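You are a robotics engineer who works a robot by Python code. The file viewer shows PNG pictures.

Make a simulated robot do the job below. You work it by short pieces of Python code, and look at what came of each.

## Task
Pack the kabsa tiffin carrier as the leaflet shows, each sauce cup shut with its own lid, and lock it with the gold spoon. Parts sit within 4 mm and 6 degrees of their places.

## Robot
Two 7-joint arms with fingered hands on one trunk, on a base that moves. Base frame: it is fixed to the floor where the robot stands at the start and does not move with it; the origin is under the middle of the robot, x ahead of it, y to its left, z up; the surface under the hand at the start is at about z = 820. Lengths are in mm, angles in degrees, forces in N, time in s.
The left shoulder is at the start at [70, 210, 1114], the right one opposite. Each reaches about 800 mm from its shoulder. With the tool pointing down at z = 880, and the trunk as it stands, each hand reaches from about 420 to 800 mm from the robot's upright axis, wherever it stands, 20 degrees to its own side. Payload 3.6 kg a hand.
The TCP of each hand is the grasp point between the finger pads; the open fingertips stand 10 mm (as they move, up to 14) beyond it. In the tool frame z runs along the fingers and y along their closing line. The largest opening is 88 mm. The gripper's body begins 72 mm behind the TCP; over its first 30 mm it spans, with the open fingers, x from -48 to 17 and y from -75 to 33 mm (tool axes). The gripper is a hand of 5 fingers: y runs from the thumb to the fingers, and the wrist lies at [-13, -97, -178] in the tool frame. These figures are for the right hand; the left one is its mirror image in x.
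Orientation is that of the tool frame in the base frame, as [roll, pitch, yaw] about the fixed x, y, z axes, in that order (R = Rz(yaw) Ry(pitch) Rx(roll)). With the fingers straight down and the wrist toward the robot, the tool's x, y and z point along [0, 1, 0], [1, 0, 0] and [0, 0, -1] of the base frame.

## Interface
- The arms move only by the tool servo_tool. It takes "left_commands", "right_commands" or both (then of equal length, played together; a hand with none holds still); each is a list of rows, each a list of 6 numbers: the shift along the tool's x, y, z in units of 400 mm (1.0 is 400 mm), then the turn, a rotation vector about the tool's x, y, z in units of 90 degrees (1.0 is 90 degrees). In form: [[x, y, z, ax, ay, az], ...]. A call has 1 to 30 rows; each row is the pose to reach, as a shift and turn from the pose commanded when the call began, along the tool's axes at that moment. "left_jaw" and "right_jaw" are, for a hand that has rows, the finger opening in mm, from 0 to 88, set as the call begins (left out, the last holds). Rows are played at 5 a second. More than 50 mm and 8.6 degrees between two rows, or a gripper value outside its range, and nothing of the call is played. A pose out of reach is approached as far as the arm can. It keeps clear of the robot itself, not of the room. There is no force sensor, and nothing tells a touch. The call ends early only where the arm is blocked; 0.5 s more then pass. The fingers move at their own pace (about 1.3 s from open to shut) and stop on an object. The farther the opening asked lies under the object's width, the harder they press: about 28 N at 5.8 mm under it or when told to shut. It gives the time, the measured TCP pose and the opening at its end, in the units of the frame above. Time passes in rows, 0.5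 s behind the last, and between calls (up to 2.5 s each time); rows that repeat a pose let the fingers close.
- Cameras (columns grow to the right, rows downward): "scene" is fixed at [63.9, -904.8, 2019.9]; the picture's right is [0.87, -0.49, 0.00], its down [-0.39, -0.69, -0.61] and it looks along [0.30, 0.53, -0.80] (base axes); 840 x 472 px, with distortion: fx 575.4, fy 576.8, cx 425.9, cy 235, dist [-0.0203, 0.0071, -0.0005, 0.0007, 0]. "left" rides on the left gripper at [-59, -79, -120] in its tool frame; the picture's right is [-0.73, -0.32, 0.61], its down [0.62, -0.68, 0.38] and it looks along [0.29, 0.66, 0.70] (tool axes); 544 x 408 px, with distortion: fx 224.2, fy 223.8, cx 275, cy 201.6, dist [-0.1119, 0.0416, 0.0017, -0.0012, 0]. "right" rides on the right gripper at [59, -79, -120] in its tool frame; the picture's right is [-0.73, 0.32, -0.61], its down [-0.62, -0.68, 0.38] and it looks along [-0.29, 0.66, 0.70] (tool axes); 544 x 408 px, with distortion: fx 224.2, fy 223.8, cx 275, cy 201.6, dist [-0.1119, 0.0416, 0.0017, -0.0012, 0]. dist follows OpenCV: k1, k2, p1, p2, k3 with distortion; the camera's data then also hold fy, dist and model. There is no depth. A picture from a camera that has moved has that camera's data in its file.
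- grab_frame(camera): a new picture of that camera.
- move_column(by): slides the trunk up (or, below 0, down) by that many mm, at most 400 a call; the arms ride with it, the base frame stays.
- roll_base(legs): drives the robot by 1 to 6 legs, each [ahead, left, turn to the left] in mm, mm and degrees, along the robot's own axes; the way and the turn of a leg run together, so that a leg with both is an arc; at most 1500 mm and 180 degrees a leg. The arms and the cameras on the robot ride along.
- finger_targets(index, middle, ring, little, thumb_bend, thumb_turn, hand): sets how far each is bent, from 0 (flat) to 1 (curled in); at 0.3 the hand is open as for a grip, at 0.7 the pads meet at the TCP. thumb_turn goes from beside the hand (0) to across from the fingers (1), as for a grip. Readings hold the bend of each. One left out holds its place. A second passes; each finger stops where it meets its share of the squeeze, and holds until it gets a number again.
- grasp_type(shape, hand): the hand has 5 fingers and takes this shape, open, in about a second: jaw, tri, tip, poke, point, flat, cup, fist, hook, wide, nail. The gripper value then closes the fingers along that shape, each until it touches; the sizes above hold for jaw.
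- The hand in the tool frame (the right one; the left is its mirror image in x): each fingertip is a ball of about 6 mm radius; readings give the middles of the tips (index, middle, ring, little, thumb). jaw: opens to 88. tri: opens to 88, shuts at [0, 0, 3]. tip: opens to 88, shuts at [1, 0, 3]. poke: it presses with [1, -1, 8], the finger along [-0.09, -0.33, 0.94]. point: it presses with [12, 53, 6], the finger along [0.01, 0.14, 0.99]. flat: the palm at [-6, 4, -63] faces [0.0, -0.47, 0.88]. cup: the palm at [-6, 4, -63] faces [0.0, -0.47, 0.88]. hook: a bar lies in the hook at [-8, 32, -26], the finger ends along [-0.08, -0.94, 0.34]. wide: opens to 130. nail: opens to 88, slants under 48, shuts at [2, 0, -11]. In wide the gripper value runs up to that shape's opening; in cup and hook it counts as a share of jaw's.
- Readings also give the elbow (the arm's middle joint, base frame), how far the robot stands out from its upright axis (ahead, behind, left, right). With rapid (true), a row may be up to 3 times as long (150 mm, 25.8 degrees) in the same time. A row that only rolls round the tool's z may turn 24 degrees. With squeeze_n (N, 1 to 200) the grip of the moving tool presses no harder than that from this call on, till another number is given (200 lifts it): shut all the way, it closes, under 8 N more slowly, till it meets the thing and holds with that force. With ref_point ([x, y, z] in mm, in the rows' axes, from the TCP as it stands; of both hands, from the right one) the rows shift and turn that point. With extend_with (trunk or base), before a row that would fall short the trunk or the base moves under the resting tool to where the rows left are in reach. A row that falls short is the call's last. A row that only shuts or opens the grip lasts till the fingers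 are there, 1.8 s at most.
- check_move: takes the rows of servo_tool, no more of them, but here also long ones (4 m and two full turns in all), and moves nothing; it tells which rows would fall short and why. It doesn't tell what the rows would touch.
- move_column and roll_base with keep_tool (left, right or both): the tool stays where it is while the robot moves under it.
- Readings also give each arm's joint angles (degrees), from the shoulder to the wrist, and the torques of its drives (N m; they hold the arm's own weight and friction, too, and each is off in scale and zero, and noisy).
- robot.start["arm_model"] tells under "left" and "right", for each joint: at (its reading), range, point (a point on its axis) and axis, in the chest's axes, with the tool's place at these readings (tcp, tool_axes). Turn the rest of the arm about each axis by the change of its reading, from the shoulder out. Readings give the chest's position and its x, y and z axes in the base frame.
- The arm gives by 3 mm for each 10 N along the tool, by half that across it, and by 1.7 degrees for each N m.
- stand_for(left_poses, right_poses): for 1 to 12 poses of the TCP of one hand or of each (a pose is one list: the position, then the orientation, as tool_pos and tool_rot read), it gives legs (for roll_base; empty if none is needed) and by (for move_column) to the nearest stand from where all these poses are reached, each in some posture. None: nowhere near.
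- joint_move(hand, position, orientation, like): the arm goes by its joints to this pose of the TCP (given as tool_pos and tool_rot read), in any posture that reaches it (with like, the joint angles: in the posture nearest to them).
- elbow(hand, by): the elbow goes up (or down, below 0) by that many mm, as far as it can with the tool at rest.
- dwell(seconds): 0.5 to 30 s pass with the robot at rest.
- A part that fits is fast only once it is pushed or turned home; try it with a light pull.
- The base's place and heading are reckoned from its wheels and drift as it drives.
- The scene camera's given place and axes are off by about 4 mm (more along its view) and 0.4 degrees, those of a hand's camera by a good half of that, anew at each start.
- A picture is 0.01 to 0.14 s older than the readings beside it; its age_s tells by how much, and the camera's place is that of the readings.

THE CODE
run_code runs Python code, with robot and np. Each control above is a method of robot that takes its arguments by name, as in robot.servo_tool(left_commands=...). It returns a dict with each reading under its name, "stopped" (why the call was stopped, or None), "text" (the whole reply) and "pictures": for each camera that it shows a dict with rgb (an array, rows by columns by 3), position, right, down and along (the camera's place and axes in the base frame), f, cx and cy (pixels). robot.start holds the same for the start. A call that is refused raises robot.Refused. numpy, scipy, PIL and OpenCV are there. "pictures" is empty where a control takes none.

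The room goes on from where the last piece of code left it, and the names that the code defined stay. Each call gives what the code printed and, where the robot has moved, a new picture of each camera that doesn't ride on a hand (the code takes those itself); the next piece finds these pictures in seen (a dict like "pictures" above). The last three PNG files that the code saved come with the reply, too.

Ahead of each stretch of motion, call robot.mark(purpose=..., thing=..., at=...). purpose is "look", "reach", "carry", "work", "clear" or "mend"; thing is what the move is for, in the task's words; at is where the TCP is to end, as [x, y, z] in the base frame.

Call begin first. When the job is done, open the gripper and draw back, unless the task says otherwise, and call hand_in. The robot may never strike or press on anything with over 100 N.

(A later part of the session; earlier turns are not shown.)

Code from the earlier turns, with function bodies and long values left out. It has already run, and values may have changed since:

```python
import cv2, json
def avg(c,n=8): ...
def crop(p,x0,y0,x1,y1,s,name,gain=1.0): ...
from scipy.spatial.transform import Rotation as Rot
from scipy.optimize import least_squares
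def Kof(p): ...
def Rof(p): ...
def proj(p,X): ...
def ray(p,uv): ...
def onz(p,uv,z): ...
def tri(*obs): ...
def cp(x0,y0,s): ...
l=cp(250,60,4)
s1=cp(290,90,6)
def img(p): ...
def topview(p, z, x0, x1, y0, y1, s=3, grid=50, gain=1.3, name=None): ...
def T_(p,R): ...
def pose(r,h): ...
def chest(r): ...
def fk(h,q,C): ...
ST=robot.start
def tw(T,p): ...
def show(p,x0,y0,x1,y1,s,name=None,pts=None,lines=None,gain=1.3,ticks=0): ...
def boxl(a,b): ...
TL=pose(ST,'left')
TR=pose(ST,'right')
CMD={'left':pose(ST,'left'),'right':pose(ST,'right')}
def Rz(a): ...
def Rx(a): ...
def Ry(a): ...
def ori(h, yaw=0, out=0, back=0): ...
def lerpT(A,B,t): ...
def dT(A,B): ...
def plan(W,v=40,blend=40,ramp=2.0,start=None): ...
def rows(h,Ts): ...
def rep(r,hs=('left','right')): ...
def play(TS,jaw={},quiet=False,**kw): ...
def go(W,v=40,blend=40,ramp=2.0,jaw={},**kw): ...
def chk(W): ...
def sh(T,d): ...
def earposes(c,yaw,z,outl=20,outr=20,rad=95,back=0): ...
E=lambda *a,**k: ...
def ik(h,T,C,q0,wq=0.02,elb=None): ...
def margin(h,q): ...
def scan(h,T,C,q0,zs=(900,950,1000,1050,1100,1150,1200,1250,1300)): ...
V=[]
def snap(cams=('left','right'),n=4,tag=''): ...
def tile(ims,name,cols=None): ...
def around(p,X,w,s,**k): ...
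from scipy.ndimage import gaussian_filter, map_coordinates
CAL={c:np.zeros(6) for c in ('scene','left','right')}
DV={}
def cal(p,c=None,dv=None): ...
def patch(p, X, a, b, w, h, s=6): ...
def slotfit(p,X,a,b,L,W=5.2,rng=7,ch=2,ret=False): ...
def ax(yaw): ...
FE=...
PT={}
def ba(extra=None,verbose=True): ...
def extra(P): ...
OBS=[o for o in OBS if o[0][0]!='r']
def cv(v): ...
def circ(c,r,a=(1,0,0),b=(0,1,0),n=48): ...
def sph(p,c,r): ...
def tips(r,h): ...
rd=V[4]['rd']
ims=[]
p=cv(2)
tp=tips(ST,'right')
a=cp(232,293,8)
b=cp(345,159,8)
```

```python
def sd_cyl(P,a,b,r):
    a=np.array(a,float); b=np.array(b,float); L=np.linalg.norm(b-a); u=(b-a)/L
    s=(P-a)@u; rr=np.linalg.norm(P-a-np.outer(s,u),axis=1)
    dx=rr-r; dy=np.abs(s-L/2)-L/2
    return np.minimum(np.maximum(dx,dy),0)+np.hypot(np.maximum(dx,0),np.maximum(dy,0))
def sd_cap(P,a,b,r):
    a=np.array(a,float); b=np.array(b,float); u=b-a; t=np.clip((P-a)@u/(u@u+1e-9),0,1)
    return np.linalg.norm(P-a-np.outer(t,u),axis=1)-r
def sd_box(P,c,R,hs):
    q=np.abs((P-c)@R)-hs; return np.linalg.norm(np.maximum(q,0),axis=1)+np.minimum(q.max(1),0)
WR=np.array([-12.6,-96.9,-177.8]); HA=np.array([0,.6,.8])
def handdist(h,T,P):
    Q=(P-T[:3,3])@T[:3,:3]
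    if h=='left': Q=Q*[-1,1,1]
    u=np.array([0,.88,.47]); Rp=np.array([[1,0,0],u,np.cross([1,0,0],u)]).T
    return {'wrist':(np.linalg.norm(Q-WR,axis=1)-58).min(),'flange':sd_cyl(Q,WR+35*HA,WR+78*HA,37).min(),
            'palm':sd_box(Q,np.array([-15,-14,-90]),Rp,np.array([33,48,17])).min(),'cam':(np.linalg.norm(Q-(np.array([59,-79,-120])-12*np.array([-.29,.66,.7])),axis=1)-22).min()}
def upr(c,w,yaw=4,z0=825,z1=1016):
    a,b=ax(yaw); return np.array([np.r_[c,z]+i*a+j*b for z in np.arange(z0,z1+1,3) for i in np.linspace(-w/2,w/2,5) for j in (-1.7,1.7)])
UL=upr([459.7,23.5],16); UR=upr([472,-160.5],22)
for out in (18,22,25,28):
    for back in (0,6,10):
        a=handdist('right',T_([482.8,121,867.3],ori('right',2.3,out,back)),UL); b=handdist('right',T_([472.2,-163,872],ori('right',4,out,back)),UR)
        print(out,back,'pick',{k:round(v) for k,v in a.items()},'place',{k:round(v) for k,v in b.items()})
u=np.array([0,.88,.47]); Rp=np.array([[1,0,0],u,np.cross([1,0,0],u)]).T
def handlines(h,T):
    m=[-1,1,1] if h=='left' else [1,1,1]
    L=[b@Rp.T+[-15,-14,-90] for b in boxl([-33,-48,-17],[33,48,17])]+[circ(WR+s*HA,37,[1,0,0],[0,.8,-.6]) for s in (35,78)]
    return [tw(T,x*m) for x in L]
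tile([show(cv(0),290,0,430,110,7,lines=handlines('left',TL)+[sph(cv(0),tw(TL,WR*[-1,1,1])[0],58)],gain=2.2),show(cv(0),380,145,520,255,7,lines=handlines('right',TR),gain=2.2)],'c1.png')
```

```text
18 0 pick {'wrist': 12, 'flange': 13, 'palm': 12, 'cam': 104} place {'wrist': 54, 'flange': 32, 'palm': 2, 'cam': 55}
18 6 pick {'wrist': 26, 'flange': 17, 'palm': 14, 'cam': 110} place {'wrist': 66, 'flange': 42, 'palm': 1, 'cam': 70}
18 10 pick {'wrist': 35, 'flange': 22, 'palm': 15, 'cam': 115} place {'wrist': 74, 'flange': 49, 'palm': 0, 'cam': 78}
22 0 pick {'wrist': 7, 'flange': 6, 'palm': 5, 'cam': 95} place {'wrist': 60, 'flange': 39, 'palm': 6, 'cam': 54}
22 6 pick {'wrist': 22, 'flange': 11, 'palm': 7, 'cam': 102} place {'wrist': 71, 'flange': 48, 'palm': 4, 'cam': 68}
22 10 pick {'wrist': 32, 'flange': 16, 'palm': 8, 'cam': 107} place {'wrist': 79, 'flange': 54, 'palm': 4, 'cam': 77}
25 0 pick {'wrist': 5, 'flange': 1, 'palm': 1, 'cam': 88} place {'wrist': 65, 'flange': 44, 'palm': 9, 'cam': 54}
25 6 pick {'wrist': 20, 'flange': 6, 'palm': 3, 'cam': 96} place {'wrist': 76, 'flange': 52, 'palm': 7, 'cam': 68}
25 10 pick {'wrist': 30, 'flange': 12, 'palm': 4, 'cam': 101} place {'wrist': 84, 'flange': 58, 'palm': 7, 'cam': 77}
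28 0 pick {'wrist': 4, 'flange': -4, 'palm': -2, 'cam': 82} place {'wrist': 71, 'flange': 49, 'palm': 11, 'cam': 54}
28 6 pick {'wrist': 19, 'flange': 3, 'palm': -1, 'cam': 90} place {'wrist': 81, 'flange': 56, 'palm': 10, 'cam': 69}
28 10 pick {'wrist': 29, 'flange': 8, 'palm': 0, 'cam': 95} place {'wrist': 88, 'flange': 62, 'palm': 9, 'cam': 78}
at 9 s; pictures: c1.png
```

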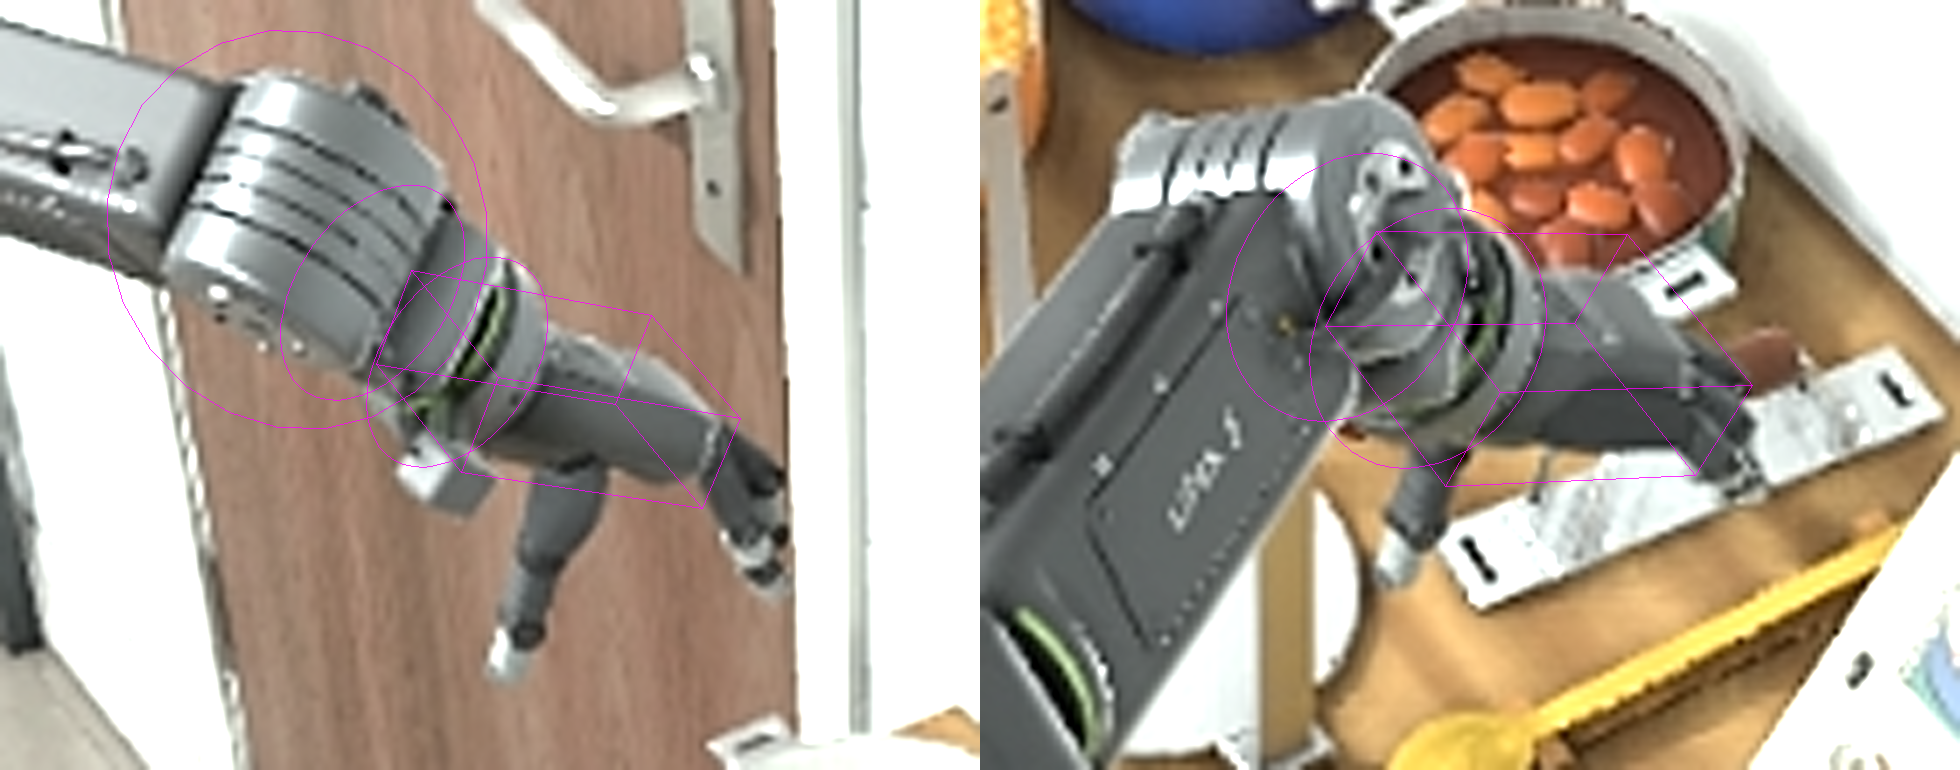

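```python
def eargrip(PL,PR,outl,outr,dz=0,ext=2.5,back=0):
    u=PL-PR; u[2]=0; u=u/np.linalg.norm(u); yaw=np.degrees(np.arctan2(-u[0],u[1]))
    return {'left':T_(PL+ext*u+[0,0,dz],ori('left',yaw,outl,back)),'right':T_(PR-ext*u+[0,0,dz],ori('right',yaw,outr,back))}
g=eargrip(PT['oL'],PT['oR'],28,21.5,dz=35)
robot.mark(purpose='reach',thing='orange rice tin',at=g['right'][:3,3].tolist())
r=go({h:[g[h]] for h in g},v=35,jaw={'left':54,'right':54})
A=snap(('left','right','scene'),tag='pre2')
print(r['left_fingertips'],r['right_fingertips'])
for h,n in (('left','c1.png'),('right','c2.png')):
    p=cal(A[h]); show(p,0,0,544,408,2.5,n,pts=[PT[k] for k in PT if k[0] in 'obt'],lines=[sph(p,t,6) for hh in ('left','right') for t in tips(r,hh)[[0,4]]])
around(cal(A['scene']),[460,60,950],140,7,name='c3.png',gain=1.8)
```

```text
t 11.2 stopped None chest [2.1, 1.8, 1111.8]
  left [475.8 311.6 902.3] err [ 0.6  1.3 -0. ] [-0.01, 0.18, -0.08] gap 56.5 q [105.0, 88.0, -116.0, 117.0, 86.0, -35.0, 41.0]
  right [482.6 121.5 901.6] err [-0.2  0.5 -0.7] [-0.11, 0.18, -0.01] gap 53.6 q [103.0, 9.0, -112.0, 106.0, 51.0, -57.0, 120.0]
[[-1.6, 33.0, 4.5], [6.9, -2.8, -39.0], [20.6, -5.9, -47.3], [30.2, -6.2, -51.4], [-0.5, -33.2, 3.2]] [[0.6, 32.3, 3.2], [-7.7, -3.0, -39.2], [-20.9, -6.1, -45.7], [-30.0, -7.0, -52.3], [-0.4, -34.0, 2.6]]
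at 11 s; pictures: scene, c1.png, c2.png, c3.png
```

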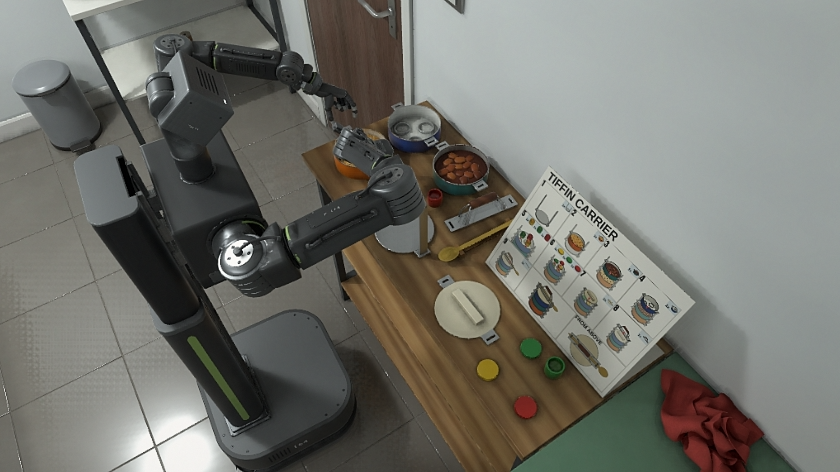

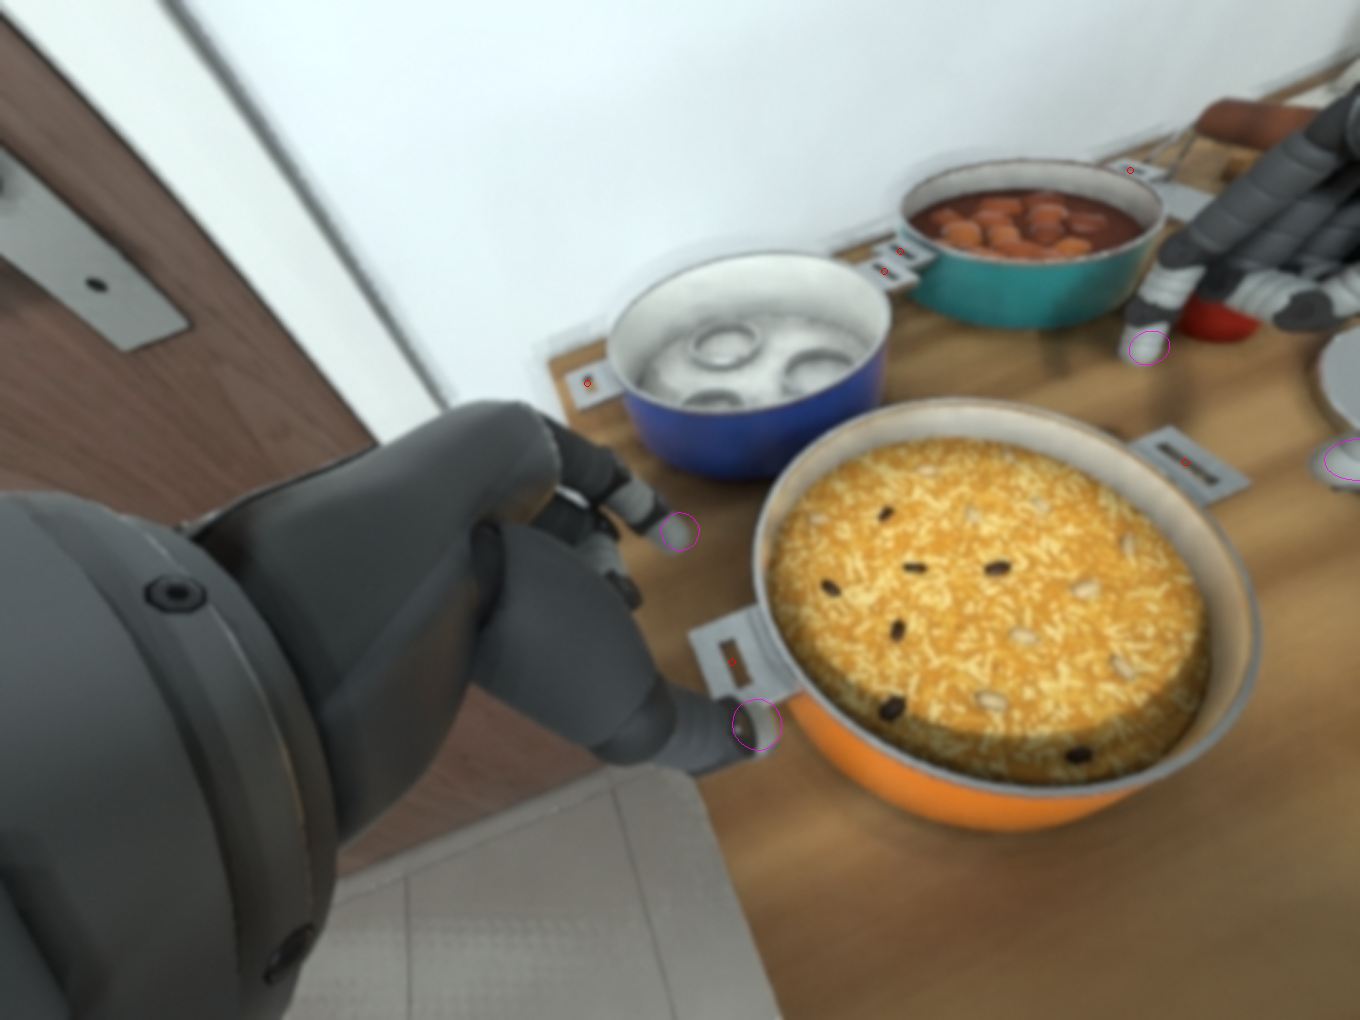

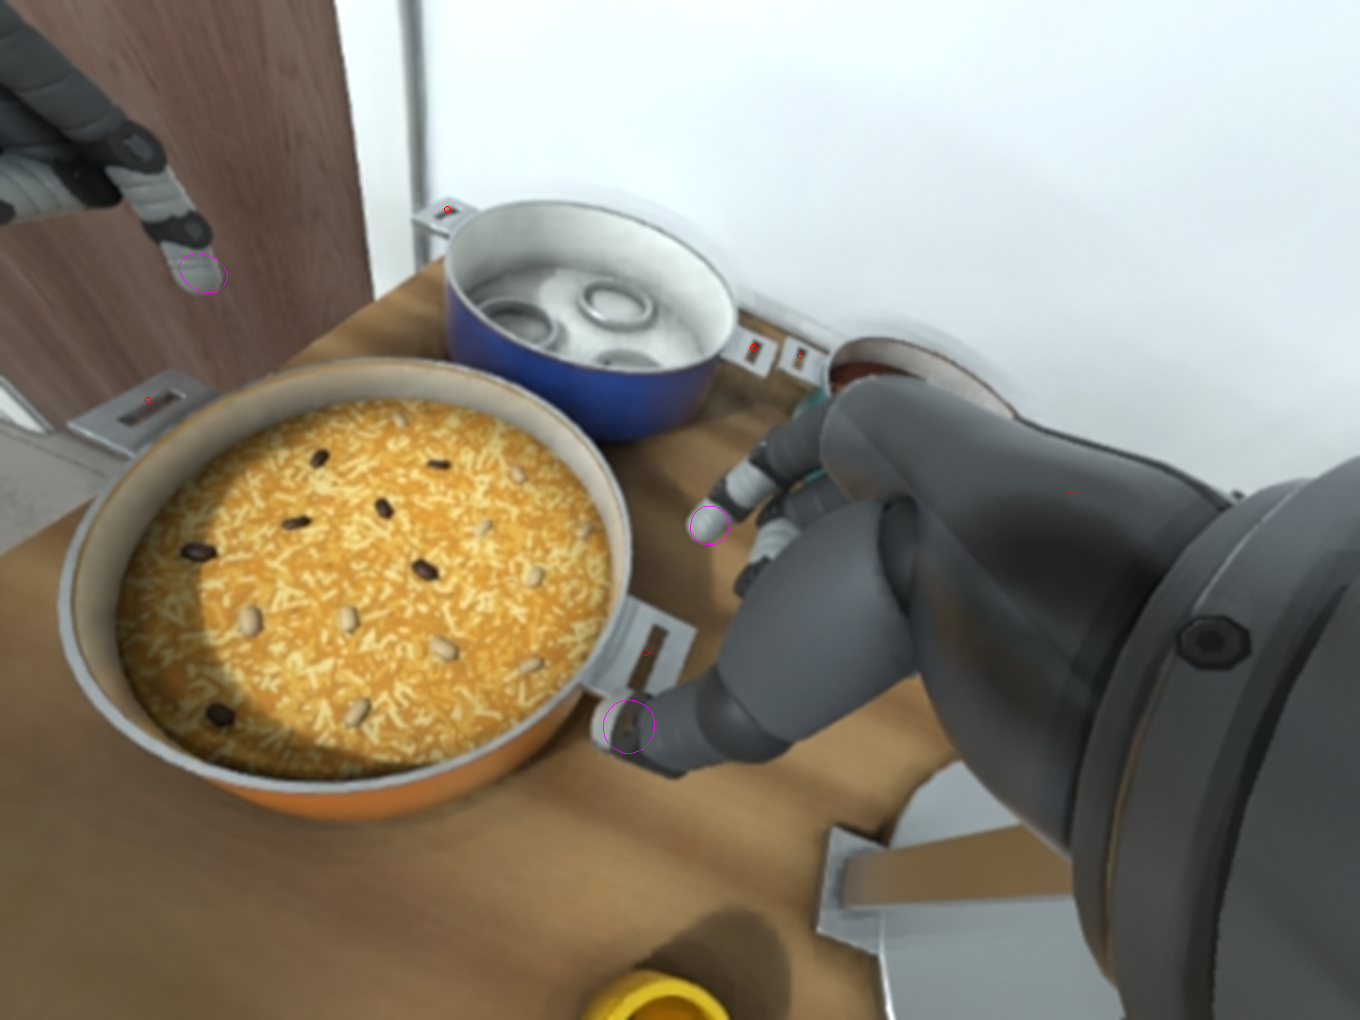

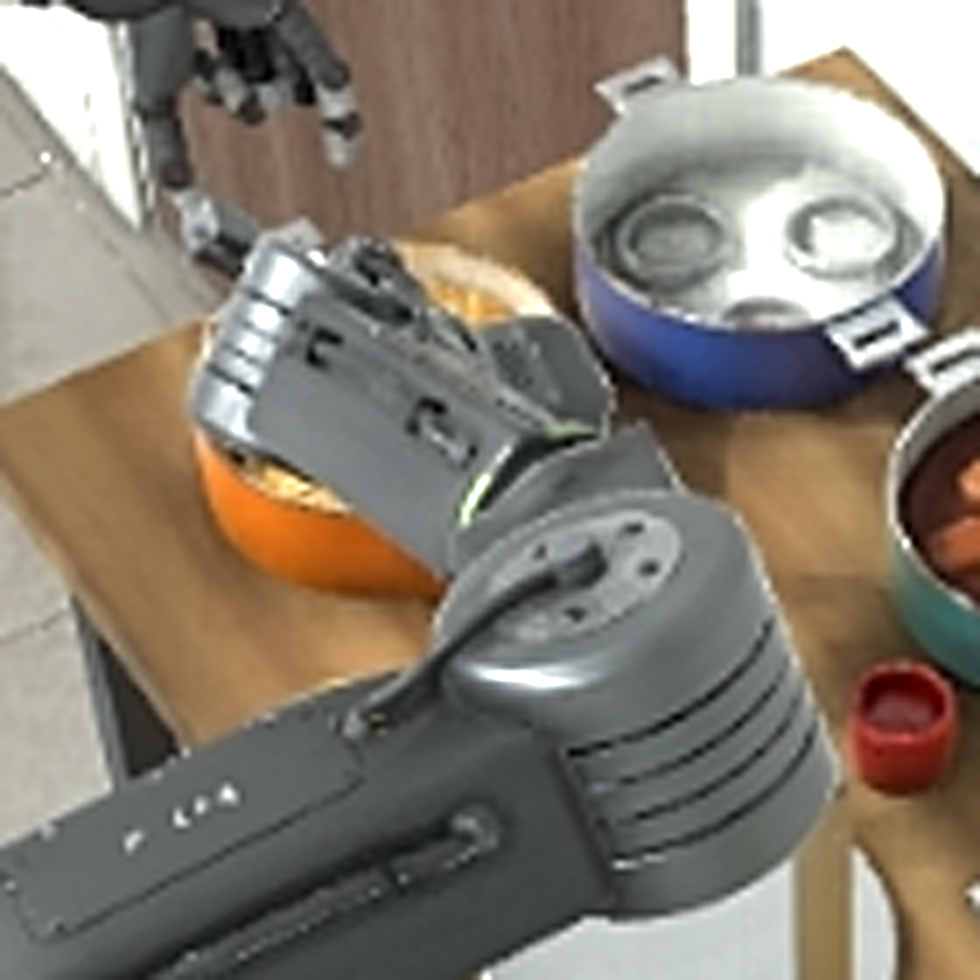

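```python
def addobs(n,v,yaw,L,W_=5.2,ch=2,sig=.25,rng=5,thr=.8,a=None):
    global OBS
    uv,sc,Y=slotfit(cv(v),PT[n],*(a or ax(yaw)),L,W_,rng=rng,ch=ch)
    H_,Wd=V[v]['rgb'].shape[:2]
    ok=sc>thr and 6<uv[0]<Wd-6 and 6<uv[1]<H_-6
    OBS=[o for o in OBS if (o[0],o[1])!=(n,v)]
    if ok: OBS.append((n,v,uv,sig))
    print(f'{n} v{v} {sc:.2f} {Y-PT[n]} {"" if ok else "DROPPED"}',end='; ')
for v,ns in ((6,'oL oR bL bR tL'),(7,'oL oR bL bR tL')):
    for n in ns.split(): addobs(n,v,FE[n][1],FE[n][2])
print()
# raisins: triangulate from hand picks
f25=cp(0,0,2.5)
RA={'r1':((886,514),(438,465)),'r2':((915,568),(384,509)),'r3':((997,568),(425,570)),'r4':((831,588),(320,459)),'r7':((897,630),(296,523)),'r5':((892,709),(198,552)),'r6':((1079,755),(220,715))}
for n,(a,b) in RA.items():
    PT[n]=tri((cv(6),f25(*a)),(cv(7),f25(*b)))[0]
    for v in (1,3,4,6,7): addobs(n,v,0,4.5,4.5,ch=0,sig=.6,rng=4,thr=.7)
    print()
ba(extra)
print(np.linalg.norm(PT['oL']-PT['oR']))
```

```text
oL v6 0.95 [ 0.  -0.7  0. ] ; oR v6 0.98 [-0.4 -0.1  0. ] ; bL v6 0.98 [-0.7 -1.   0. ] ; bR v6 0.97 [ 0.2 -0.4  0. ] ; tL v6 0.97 [-0.5 -0.4  0. ] ; oL v7 0.91 [-2. -3.  0.] ; oR v7 0.88 [-1.2 -1.4  0. ] ; bL v7 0.95 [-4.1 -2.3  0. ] ; bR v7 0.99 [-3.1 -1.   0. ] ; tL v7 0.98 [-3.  -0.4  0. ] ; 
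r1 v1 0.94 [1.2 1.1 0. ] ; r1 v3 0.88 [1.3 0.4 0. ] ; r1 v4 0.90 [1.2 0.9 0. ] ; r1 v6 0.87 [ 1.4 -0.4  0. ] ; r1 v7 0.83 [-0.1 -1.   0. ] ; 
r2 v1 0.90 [0.9 1.8 0. ] ; r2 v3 0.84 [1.1 0.6 0. ] ; r2 v4 0.89 [0.7 1.7 0. ] ; r2 v6 0.82 [ 0.8 -0.4  0. ] ; r2 v7 0.77 [-0.5 -0.1  0. ] ; 
r3 v1 0.88 [0.6 1.6 0. ] ; r3 v3 0.79 [0.6 0.  0. ] ; r3 v4 0.82 [0.5 1.4 0. ] ; r3 v6 0.76 [ 0.6 -0.9  0. ] ; r3 v7 0.70 [-0.8 -1.8  0. ] ; 
r4 v1 0.95 [1.6 2.  0. ] ; r4 v3 0.88 [1.5 1.1 0. ] ; r4 v4 0.91 [1.4 1.9 0. ] ; r4 v6 0.85 [1.5 0.4 0. ] ; r4 v7 0.84 [-0.   0.2  0. ] ; 
r7 v1 0.92 [0.9 1.6 0. ] ; r7 v3 0.86 [0.9 0.6 0. ] ; r7 v4 0.90 [0.8 1.4 0. ] ; r7 v6 0.85 [ 1.  -0.3  0. ] ; r7 v7 0.81 [-0.1 -0.7  0. ] ; 
r5 v1 0.68 [-0.3  3.4  0. ] DROPPED; r5 v3 0.68 [-0.6  2.7  0. ] DROPPED; r5 v4 0.70 [-0.3  3.1  0. ] ; r5 v6 0.66 [-0.3  1.8  0. ] DROPPED; r5 v7 0.64 [-2.1  2.5  0. ] DROPPED; 
r6 v1 0.80 [-0.6  2.   0. ] ; r6 v3 0.79 [0.2 0.8 0. ] ; r6 v4 0.83 [-0.1  1.7  0. ] ; r6 v6 0.77 [0.5 0.4 0. ] ; r6 v7 0.74 [-1.2 -0.3  0. ] ; 
scene [-1.55, 0.71, 3.87, -0.18, 0.08, -0.05] +- [2.51, 2.54, 2.65, 0.1, 0.1, 0.1]
left [-0.1, -0.67, -0.83, 0.18, -0.03, -0.4] +- [0.98, 1.12, 1.43, 0.09, 0.11, 0.09]
right [-1.49, 0.04, 3.18, -0.1, -0.07, -0.1] +- [0.99, 1.06, 1.39, 0.1, 0.09, 0.08]
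bL [654.8 327.1 864.7] +- [1.6 1.  1.2] | bR [668.3 143.2 864.7] +- [1.6 0.9 1.2] | cL [ 479.3 -260.   823.8] +- [1.6 1.  1.4] | cR [ 492.  -444.   823.8] +- [1.7 1.2 1.4] | hF [ 764.4 -125.2  825.3] +- [1.7 1.  1.2] | hN [ 580.1 -118.3  825.4] +- [1.6 0.9 1.2] | oL [475.1 307.1 866.6] +- [1.5 0.9 1.1] | oR [482.8 122.8 866.6] +- [1.5 0.9 1.1] | r1 [520.  227.  850.6] +- [1.6 1.  1.3] | r2 [492.2 230.2 850.8] +- [1.5 1.  1.3] | r3 [479.9 202.3 850. ] +- [1.5 1.  1.3] | r4 [497.6 263.2 850.8] +- [1.5 1.  1.3] | r5 [449.6 273.4 829. ] +- [1.6 1.2 0.4] | r6 [413.9 220.6 850.3] +- [1.5 1.  1.3] | r7 [472.2 249.  850.6] +- [1.5 1.  1.3] | tL [690.  118.5 861. ] +- [1.6 0.9 1.2] | tR [702.5 -65.5 861. ] +- [1.7 0.9 1.2] | 
v 0 rms 0.12 [] [0.0, 0.0, 0.0, 0.0, 0.0, 0.0]
v 1 rms 0.26 [] [-0.01, -0.05, 0.02, 0.03, -0.0, -0.02]
v 2 rms 0.15 [] [0.08, 0.1, 0.05, -0.01, 0.02, -0.04]
v 3 rms 0.14 [] [0.16, -0.03, 0.06, -0.0, 0.04, 0.0]
v 4 rms 0.28 [('r3', [0.6, 0.4])] [-0.02, 0.25, 0.05, -0.07, -0.04, -0.06]
v 5 rms 0.14 [] [0.0, 0.0, 0.0, 0.0, 0.0, 0.0]
v 6 rms 0.28 [] [-0.16, 0.06, -0.09, -0.01, -0.04, -0.0]
v 7 rms 0.28 [] [-0.09, -0.41, -0.08, 0.06, 0.01, 0.13]
184.4284135228934
at 11 s; pictures: none, as the robot has not moved
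```

```python
OBS=[o for o in OBS if o[0]!='r5']
g=eargrip(PT['oL'],PT['oR'],28,21.5,dz=0)
g['left']=sh(g['left'],[-0.7,-0.5,0]); g['right']=sh(g['right'],[0,-0.2,0.2])
r=go({h:[g[h]] for h in g},v=14)
A=snap(tag='at ears')
ims=[around(cal(A[h]),pose(r,h)[:3,3],130,5,lines=[sph(cal(A[h]),t,6) for t in tips(r,h)[[0,4]]],gain=1.5) for h in ('left','right')]
r=play({h:[CMD[h]]*1 for h in g},jaw={'left':0,'right':0},squeeze_n=20)
print(r['left_fingertips'],r['right_fingertips'],r['left_joint torques'],r['right_joint torques'])
B=snap(tag='gripped')
ims+=[around(cal(B[h]),pose(r,h)[:3,3],130,5,lines=[sph(cal(B[h]),t,6) for t in tips(r,h)[[0,4]]],gain=1.5) for h in ('left','right')]
tile(ims,'c1.png',2)
tile([show(cal(B['left']),400,80,544,240,5,gain=1.5),show(cal(B['right']),0,70,144,230,5,gain=1.5)],'c2.png')
```

```text
t 12.4 stopped None chest [3.4, 1.4, 1114.8]
  left [473.9 309.9 866.6] err [-0.4  0.8 -0. ] [-0.01, 0.18, -0.18] gap 56.6 q [100.0, 86.0, -118.0, 116.0, 81.0, -28.0, 43.0]
  right [483.1 119.  865.7] err [ 0.2 -1.2 -1.1] [-0.11, 0.18, -0.11] gap 53.6 q [98.0, 9.0, -114.0, 105.0, 45.0, -56.0, 123.0]
t 14.6 stopped None chest [3.6, 1.5, 1114.8]
  left [473.8 309.8 866.5] err [-0.5  0.7 -0.1] [-0.01, 0.18, -0.18] gap 24.3 q [100.0, 86.0, -118.0, 116.0, 81.0, -28.0, 43.0]
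  right [482.3 119.9 866.9] err [-0.6 -0.3  0.1] [-0.11, 0.18, -0.01] gap 25.4 q [98.0, 8.0, -114.0, 105.0, 45.0, -56.0, 123.0]
[[1.0, 19.4, 3.2], [6.9, -3.0, -45.8], [21.1, -7.0, -51.3], [29.9, -6.7, -55.9], [0.4, -21.2, 2.1]] [[-0.8, 19.4, 4.1], [-7.2, -2.7, -46.9], [-21.0, -6.0, -52.0], [-31.2, -6.4, -57.3], [0.1, -21.2, 2.9]] [4.68, -0.84, 8.9, 1.06, 0.31, 0.58, 0.15] [9.89, 0.52, 4.73, -0.03, -0.24, 0.0, 0.06]
at 15 s; pictures: scene, c1.png, c2.png
```

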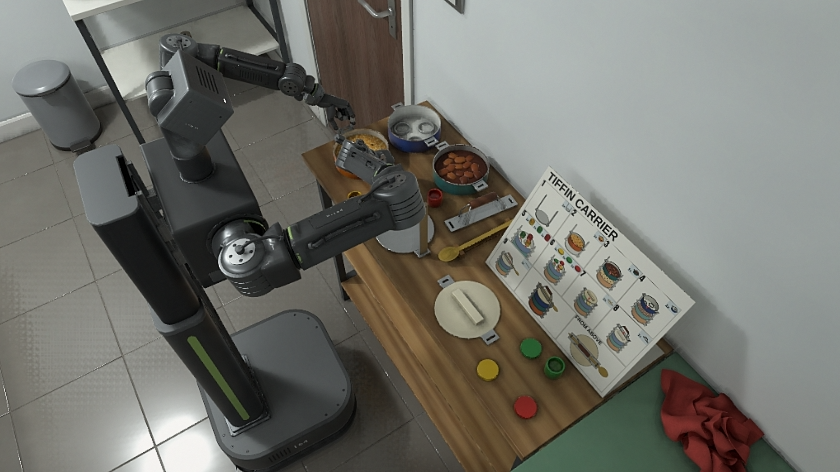

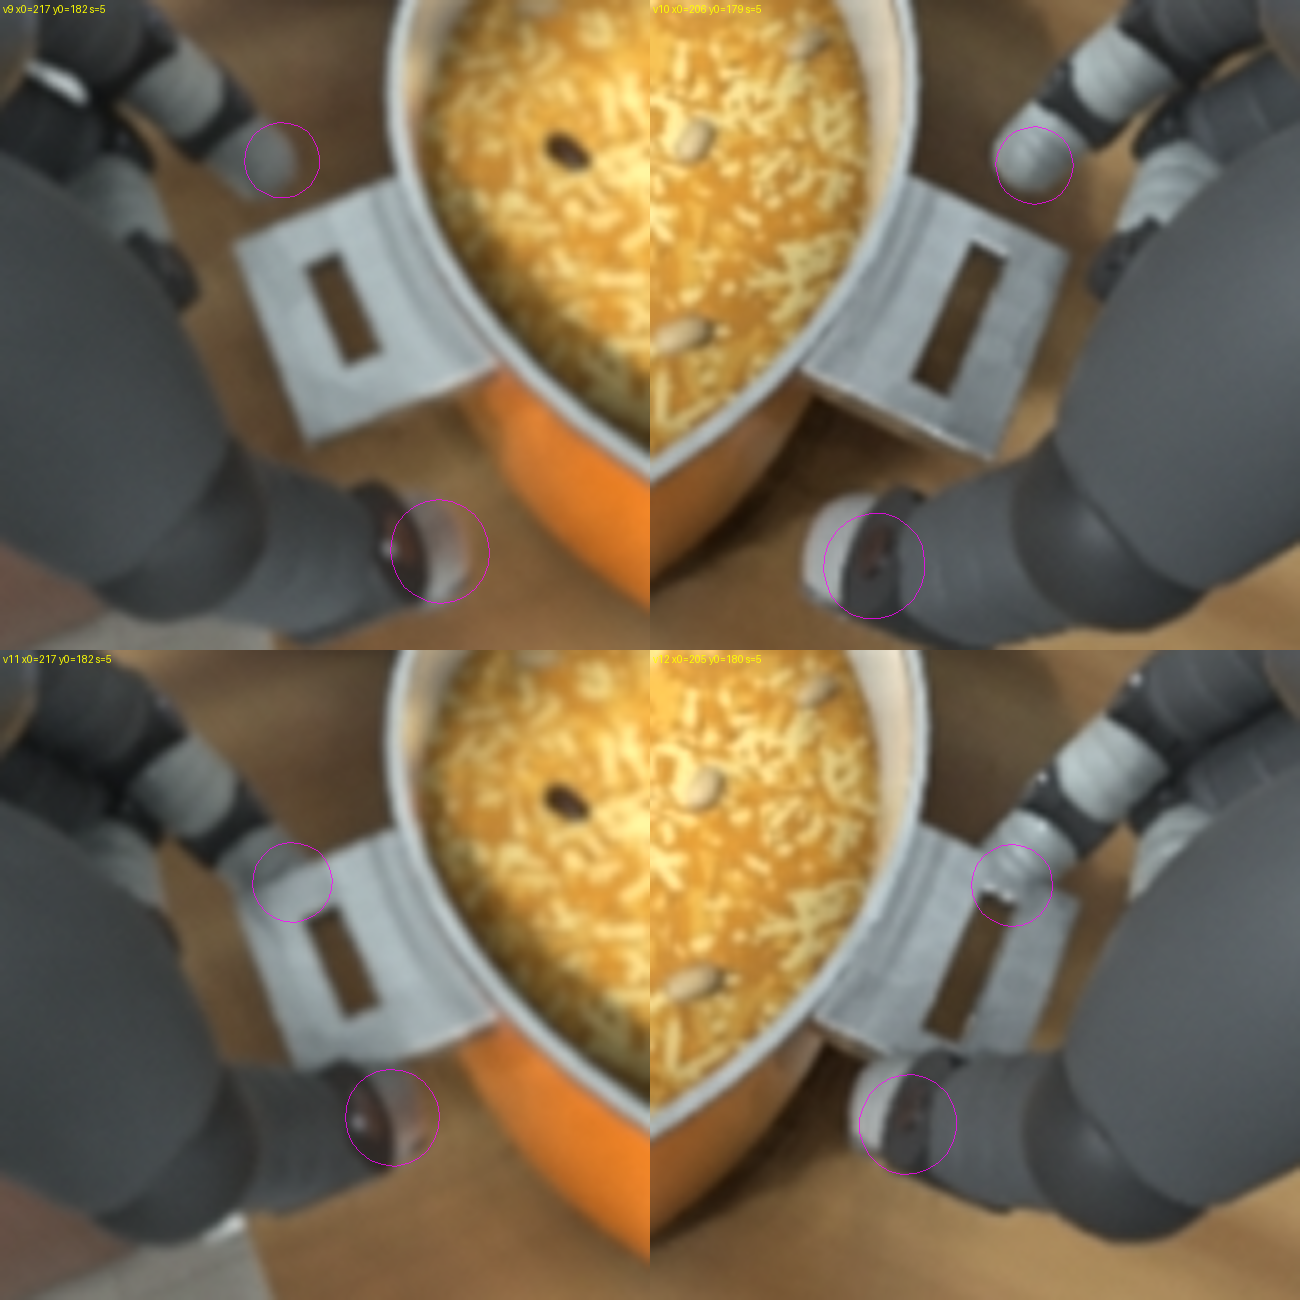

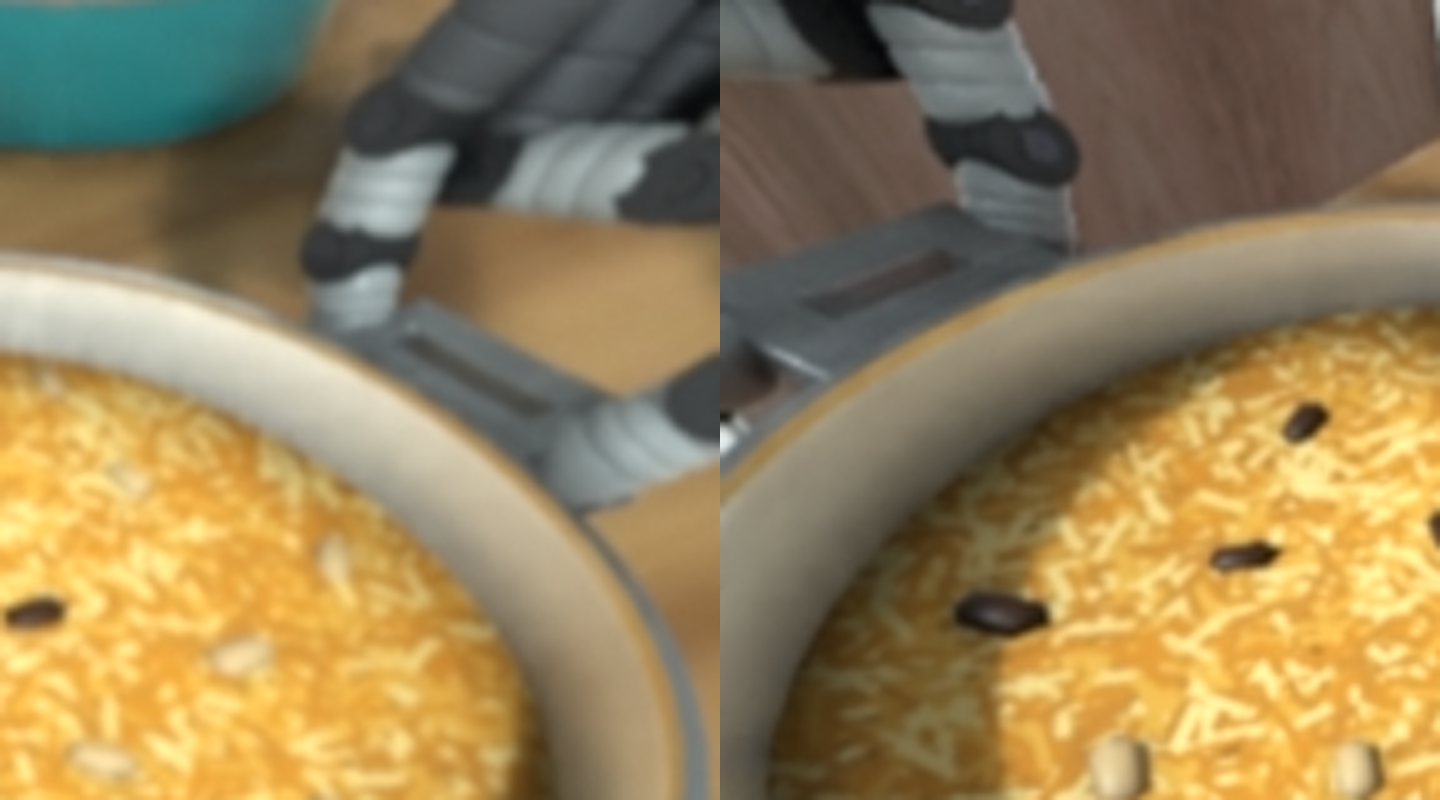

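```python
robot.mark(purpose='carry',thing='orange rice tin',at=[472,-163,872])
G0={h:CMD[h].copy() for h in CMD}
r=go({h:[sh(G0[h],[0,0,50])] for h in G0},v=18)
print(r['left_joint torques'],r['right_joint torques'])
C_=snap(tag='lifted')
def inhand(p,h,X,yaw,L):
    uv,sc,Y=slotfit(cal(p),X,*ax(yaw),L,rng=6); return uv,sc
for h,n in (('left','oL'),('right','oR')):
    print(h,inhand(B[h],h,PT[n],2.4,FE[n][2]),inhand(C_[h],h,PT[n]+[0,0,50],2.4,FE[n][2]))
tile([show(cal(X[h]),0,100,544,408,1.6) for X in (B,C_) for h in ('left','right')],'c1.png',2)
```

```text
t 16.1 stopped None chest [4.0, 2.6, 1116.9]
  left [474.4 310.5 915.5] err [ 0.1  1.4 -1.1] [-0.01, 0.26, -0.13] gap 24.4 q [104.0, 88.0, -113.0, 118.0, 86.0, -36.0, 41.0]
  right [484.2 120.4 916.1] err [ 1.3  0.2 -0.7] [-0.11, 0.18, -0.01] gap 25.0 q [104.0, 10.0, -111.0, 107.0, 53.0, -58.0, 119.0]
[5.45, -1.56, 10.0, 0.34, 0.21, 0.88, 0.17] [10.96, 1.63, 5.44, -1.35, -0.41, -0.18, 0.05]
left (array([284.7, 243.6]), 0.9791790246963501) (array([285.3, 243.8]), 0.9704936146736145)
right (array([269. , 242.3]), 0.889137327671051) (array([268.5, 242.1]), 0.8634135127067566)
at 16 s; pictures: scene, c1.png
```

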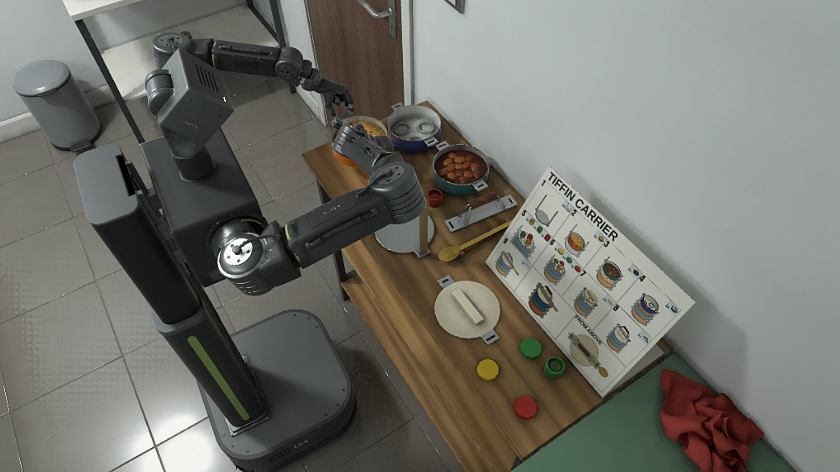

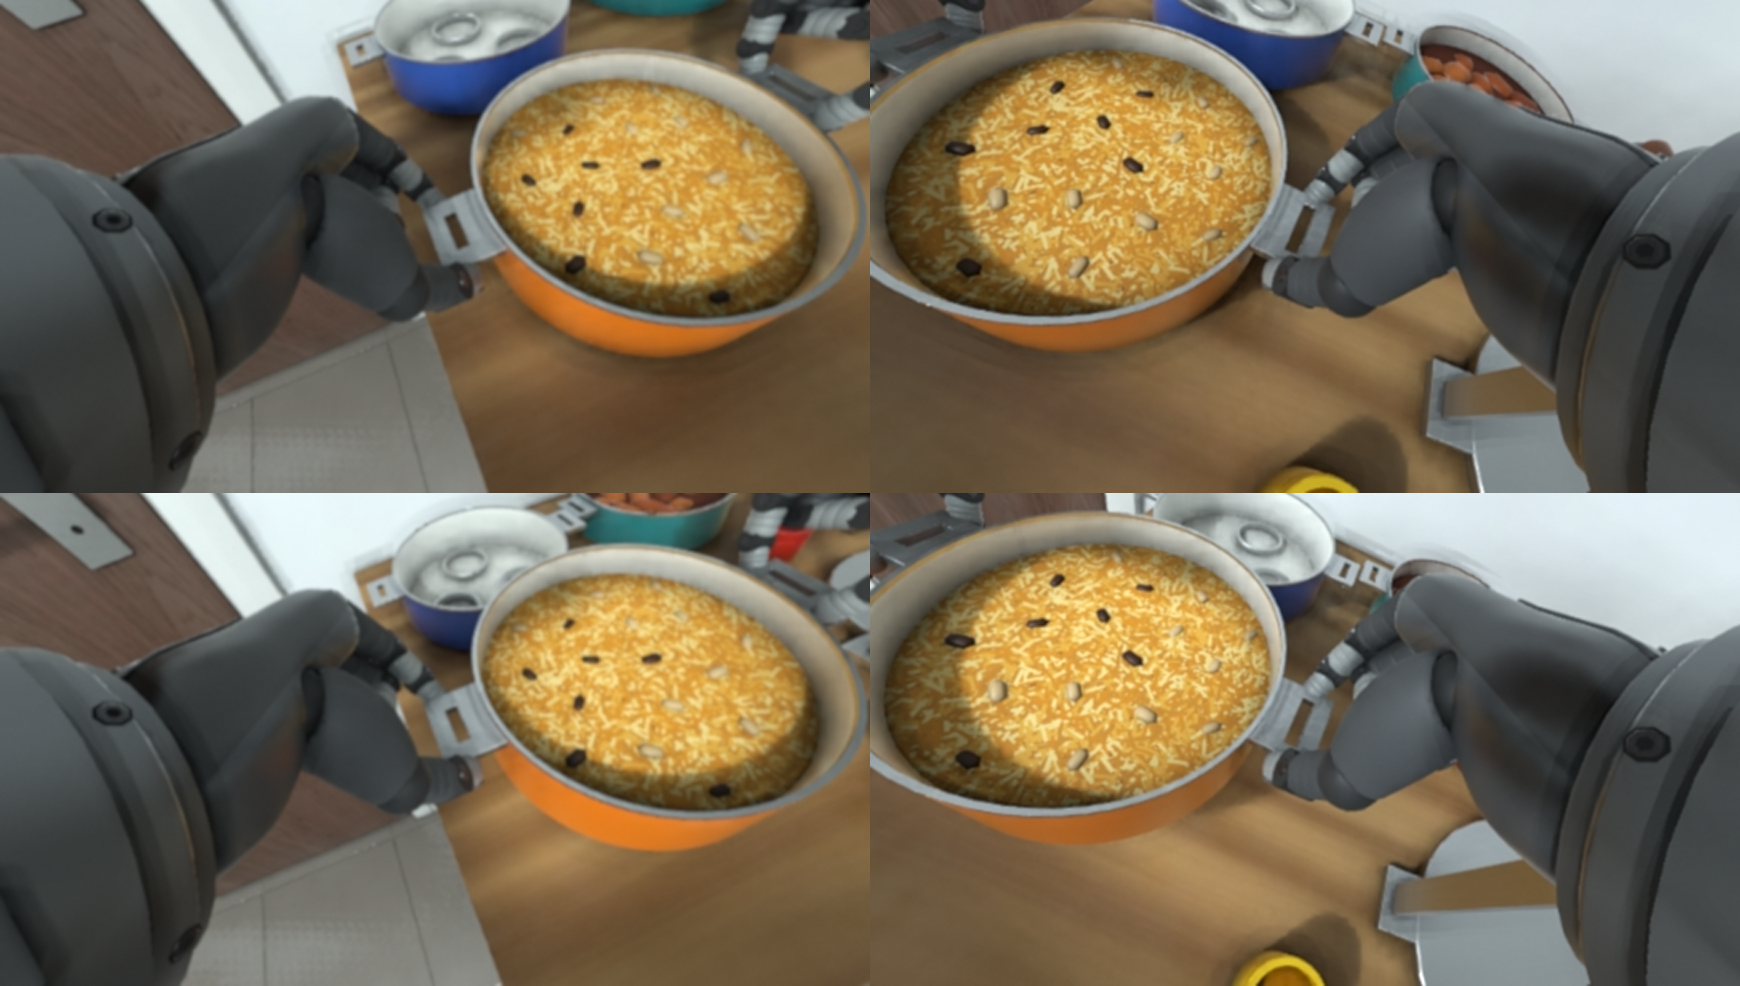

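```python
def frameof(PL,PR):
    u=PL-PR; return T_((PL+PR)/2,Rz(np.degrees(np.arctan2(-u[0],u[1]))))
def both(Ts): return {h:[T@REL[h] for T in Ts] for h in REL}
def TP(x,y,z,yaw): return T_([x,y,z],Rz(yaw))
Tt0=frameof(PT['oL'],PT['oR']); REL={h:np.linalg.inv(Tt0)@G0[h] for h in G0}
FC=np.array([466.0,-68.6]); FY=3.9
x0,y0=Tt0[:2,3]
W=both([TP(x0,y0,1045,2.4),TP(x0-3,y0-70,1082,2.8),TP(*FC,1082,FY),TP(*FC,1062,FY)])
TS=plan(W,v=32,blend=[35,35,15,0],ramp=3); print(len(TS['left']))
for T in TS['right']: print(T[:3,3],round(min(handdist('right',T,UL).values())),end=' ')
print(); r=robot.check_move(left_commands=rows('left',TS['left']),right_commands=rows('right',TS['right'])); print(r['text'])
```

```text
17
[482.9 120.2 921.9] 6 [482.9 120.2 937.3] 11 [482.9 120.2 962.8] 20 [482.9 120.2 993.5] 36 [ 482.9  118.7 1024. ] 60 [ 482.4  104.4 1050.6] 79 [ 481.6   78.8 1067. ] 92 [ 480.6   50.2 1077.8] 107 [ 479.5   20.  1082.1] 121 [ 478.3  -10.5 1082.2] 131 [ 477.1  -41.1 1082.2] 142 [ 476.   -71.7 1082.2] 158 [ 474.8 -102.3 1082.2] 178 [ 473.6 -132.8 1082.2] 201 [ 472.6 -158.1 1080.5] 220 [ 472.4 -163.3 1067.3] 217 [ 472.4 -163.3 1062.2] 215 
every row is in reach
left fingertips at the last pose, as now bent (base frame): [[478.0, 27.0, 1059.0], [455.0, 55.0, 1103.0], [452.0, 70.0, 1101.0], [450.0, 81.0, 1100.0], [438.0, 24.0, 1060.0]]
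right fingertips at the last pose, as now bent (base frame): [[491.0, -162.0, 1059.0], [472.0, -188.0, 1105.0], [470.0, -203.0, 1105.0], [471.0, -214.0, 1106.0], [451.0, -164.0, 1059.0]]
at 16 s; pictures: scene
```

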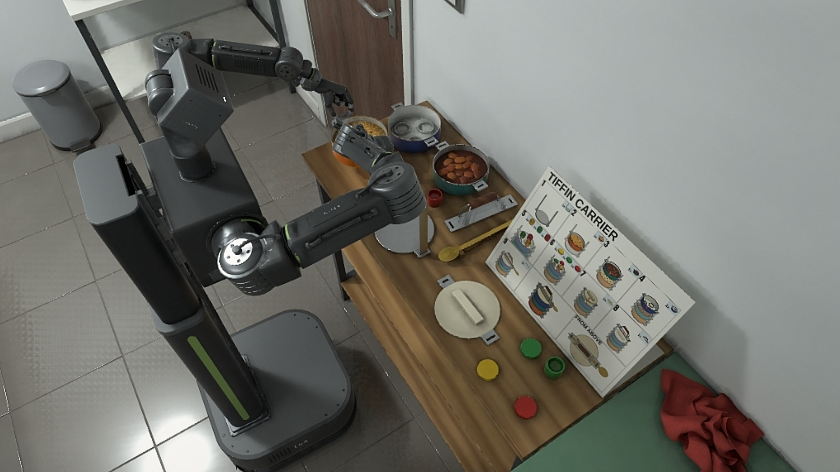

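```python
r=play(TS)
A=snap(('left','right','scene'),tag='over1')
for h,n in (('left','c1.png'),('right','c2.png')):
    show(cal(A[h]),0,0,544,408,2.5,n,pts=[[459.7,23.4,1015],[472.3,-160.6,1015],[459.7,23.4,825],[472.3,-160.6,825]])
around(cal(A['scene']),[466,-68,980],140,7,name='c3.png',gain=1.6)
```

```text
t 20.8 stopped None chest [3.8, -0.1, 1114.8]
  left [ 458.6   27.  1062.6] err [-0.3  1.6  0.6] [0.0, -0.0, -0.3] gap 24.0 q [122.0, 43.0, -103.0, 128.0, 72.0, -60.0, 108.0]
  right [ 473.6 -162.  1062.1] err [ 1.2  1.3 -0.1] [-0.02, 0.28, 0.01] gap 24.9 q [121.0, 66.0, -102.0, 125.0, 87.0, -59.0, 67.0]
at 21 s; pictures: scene, c1.png, c2.png, c3.png
```

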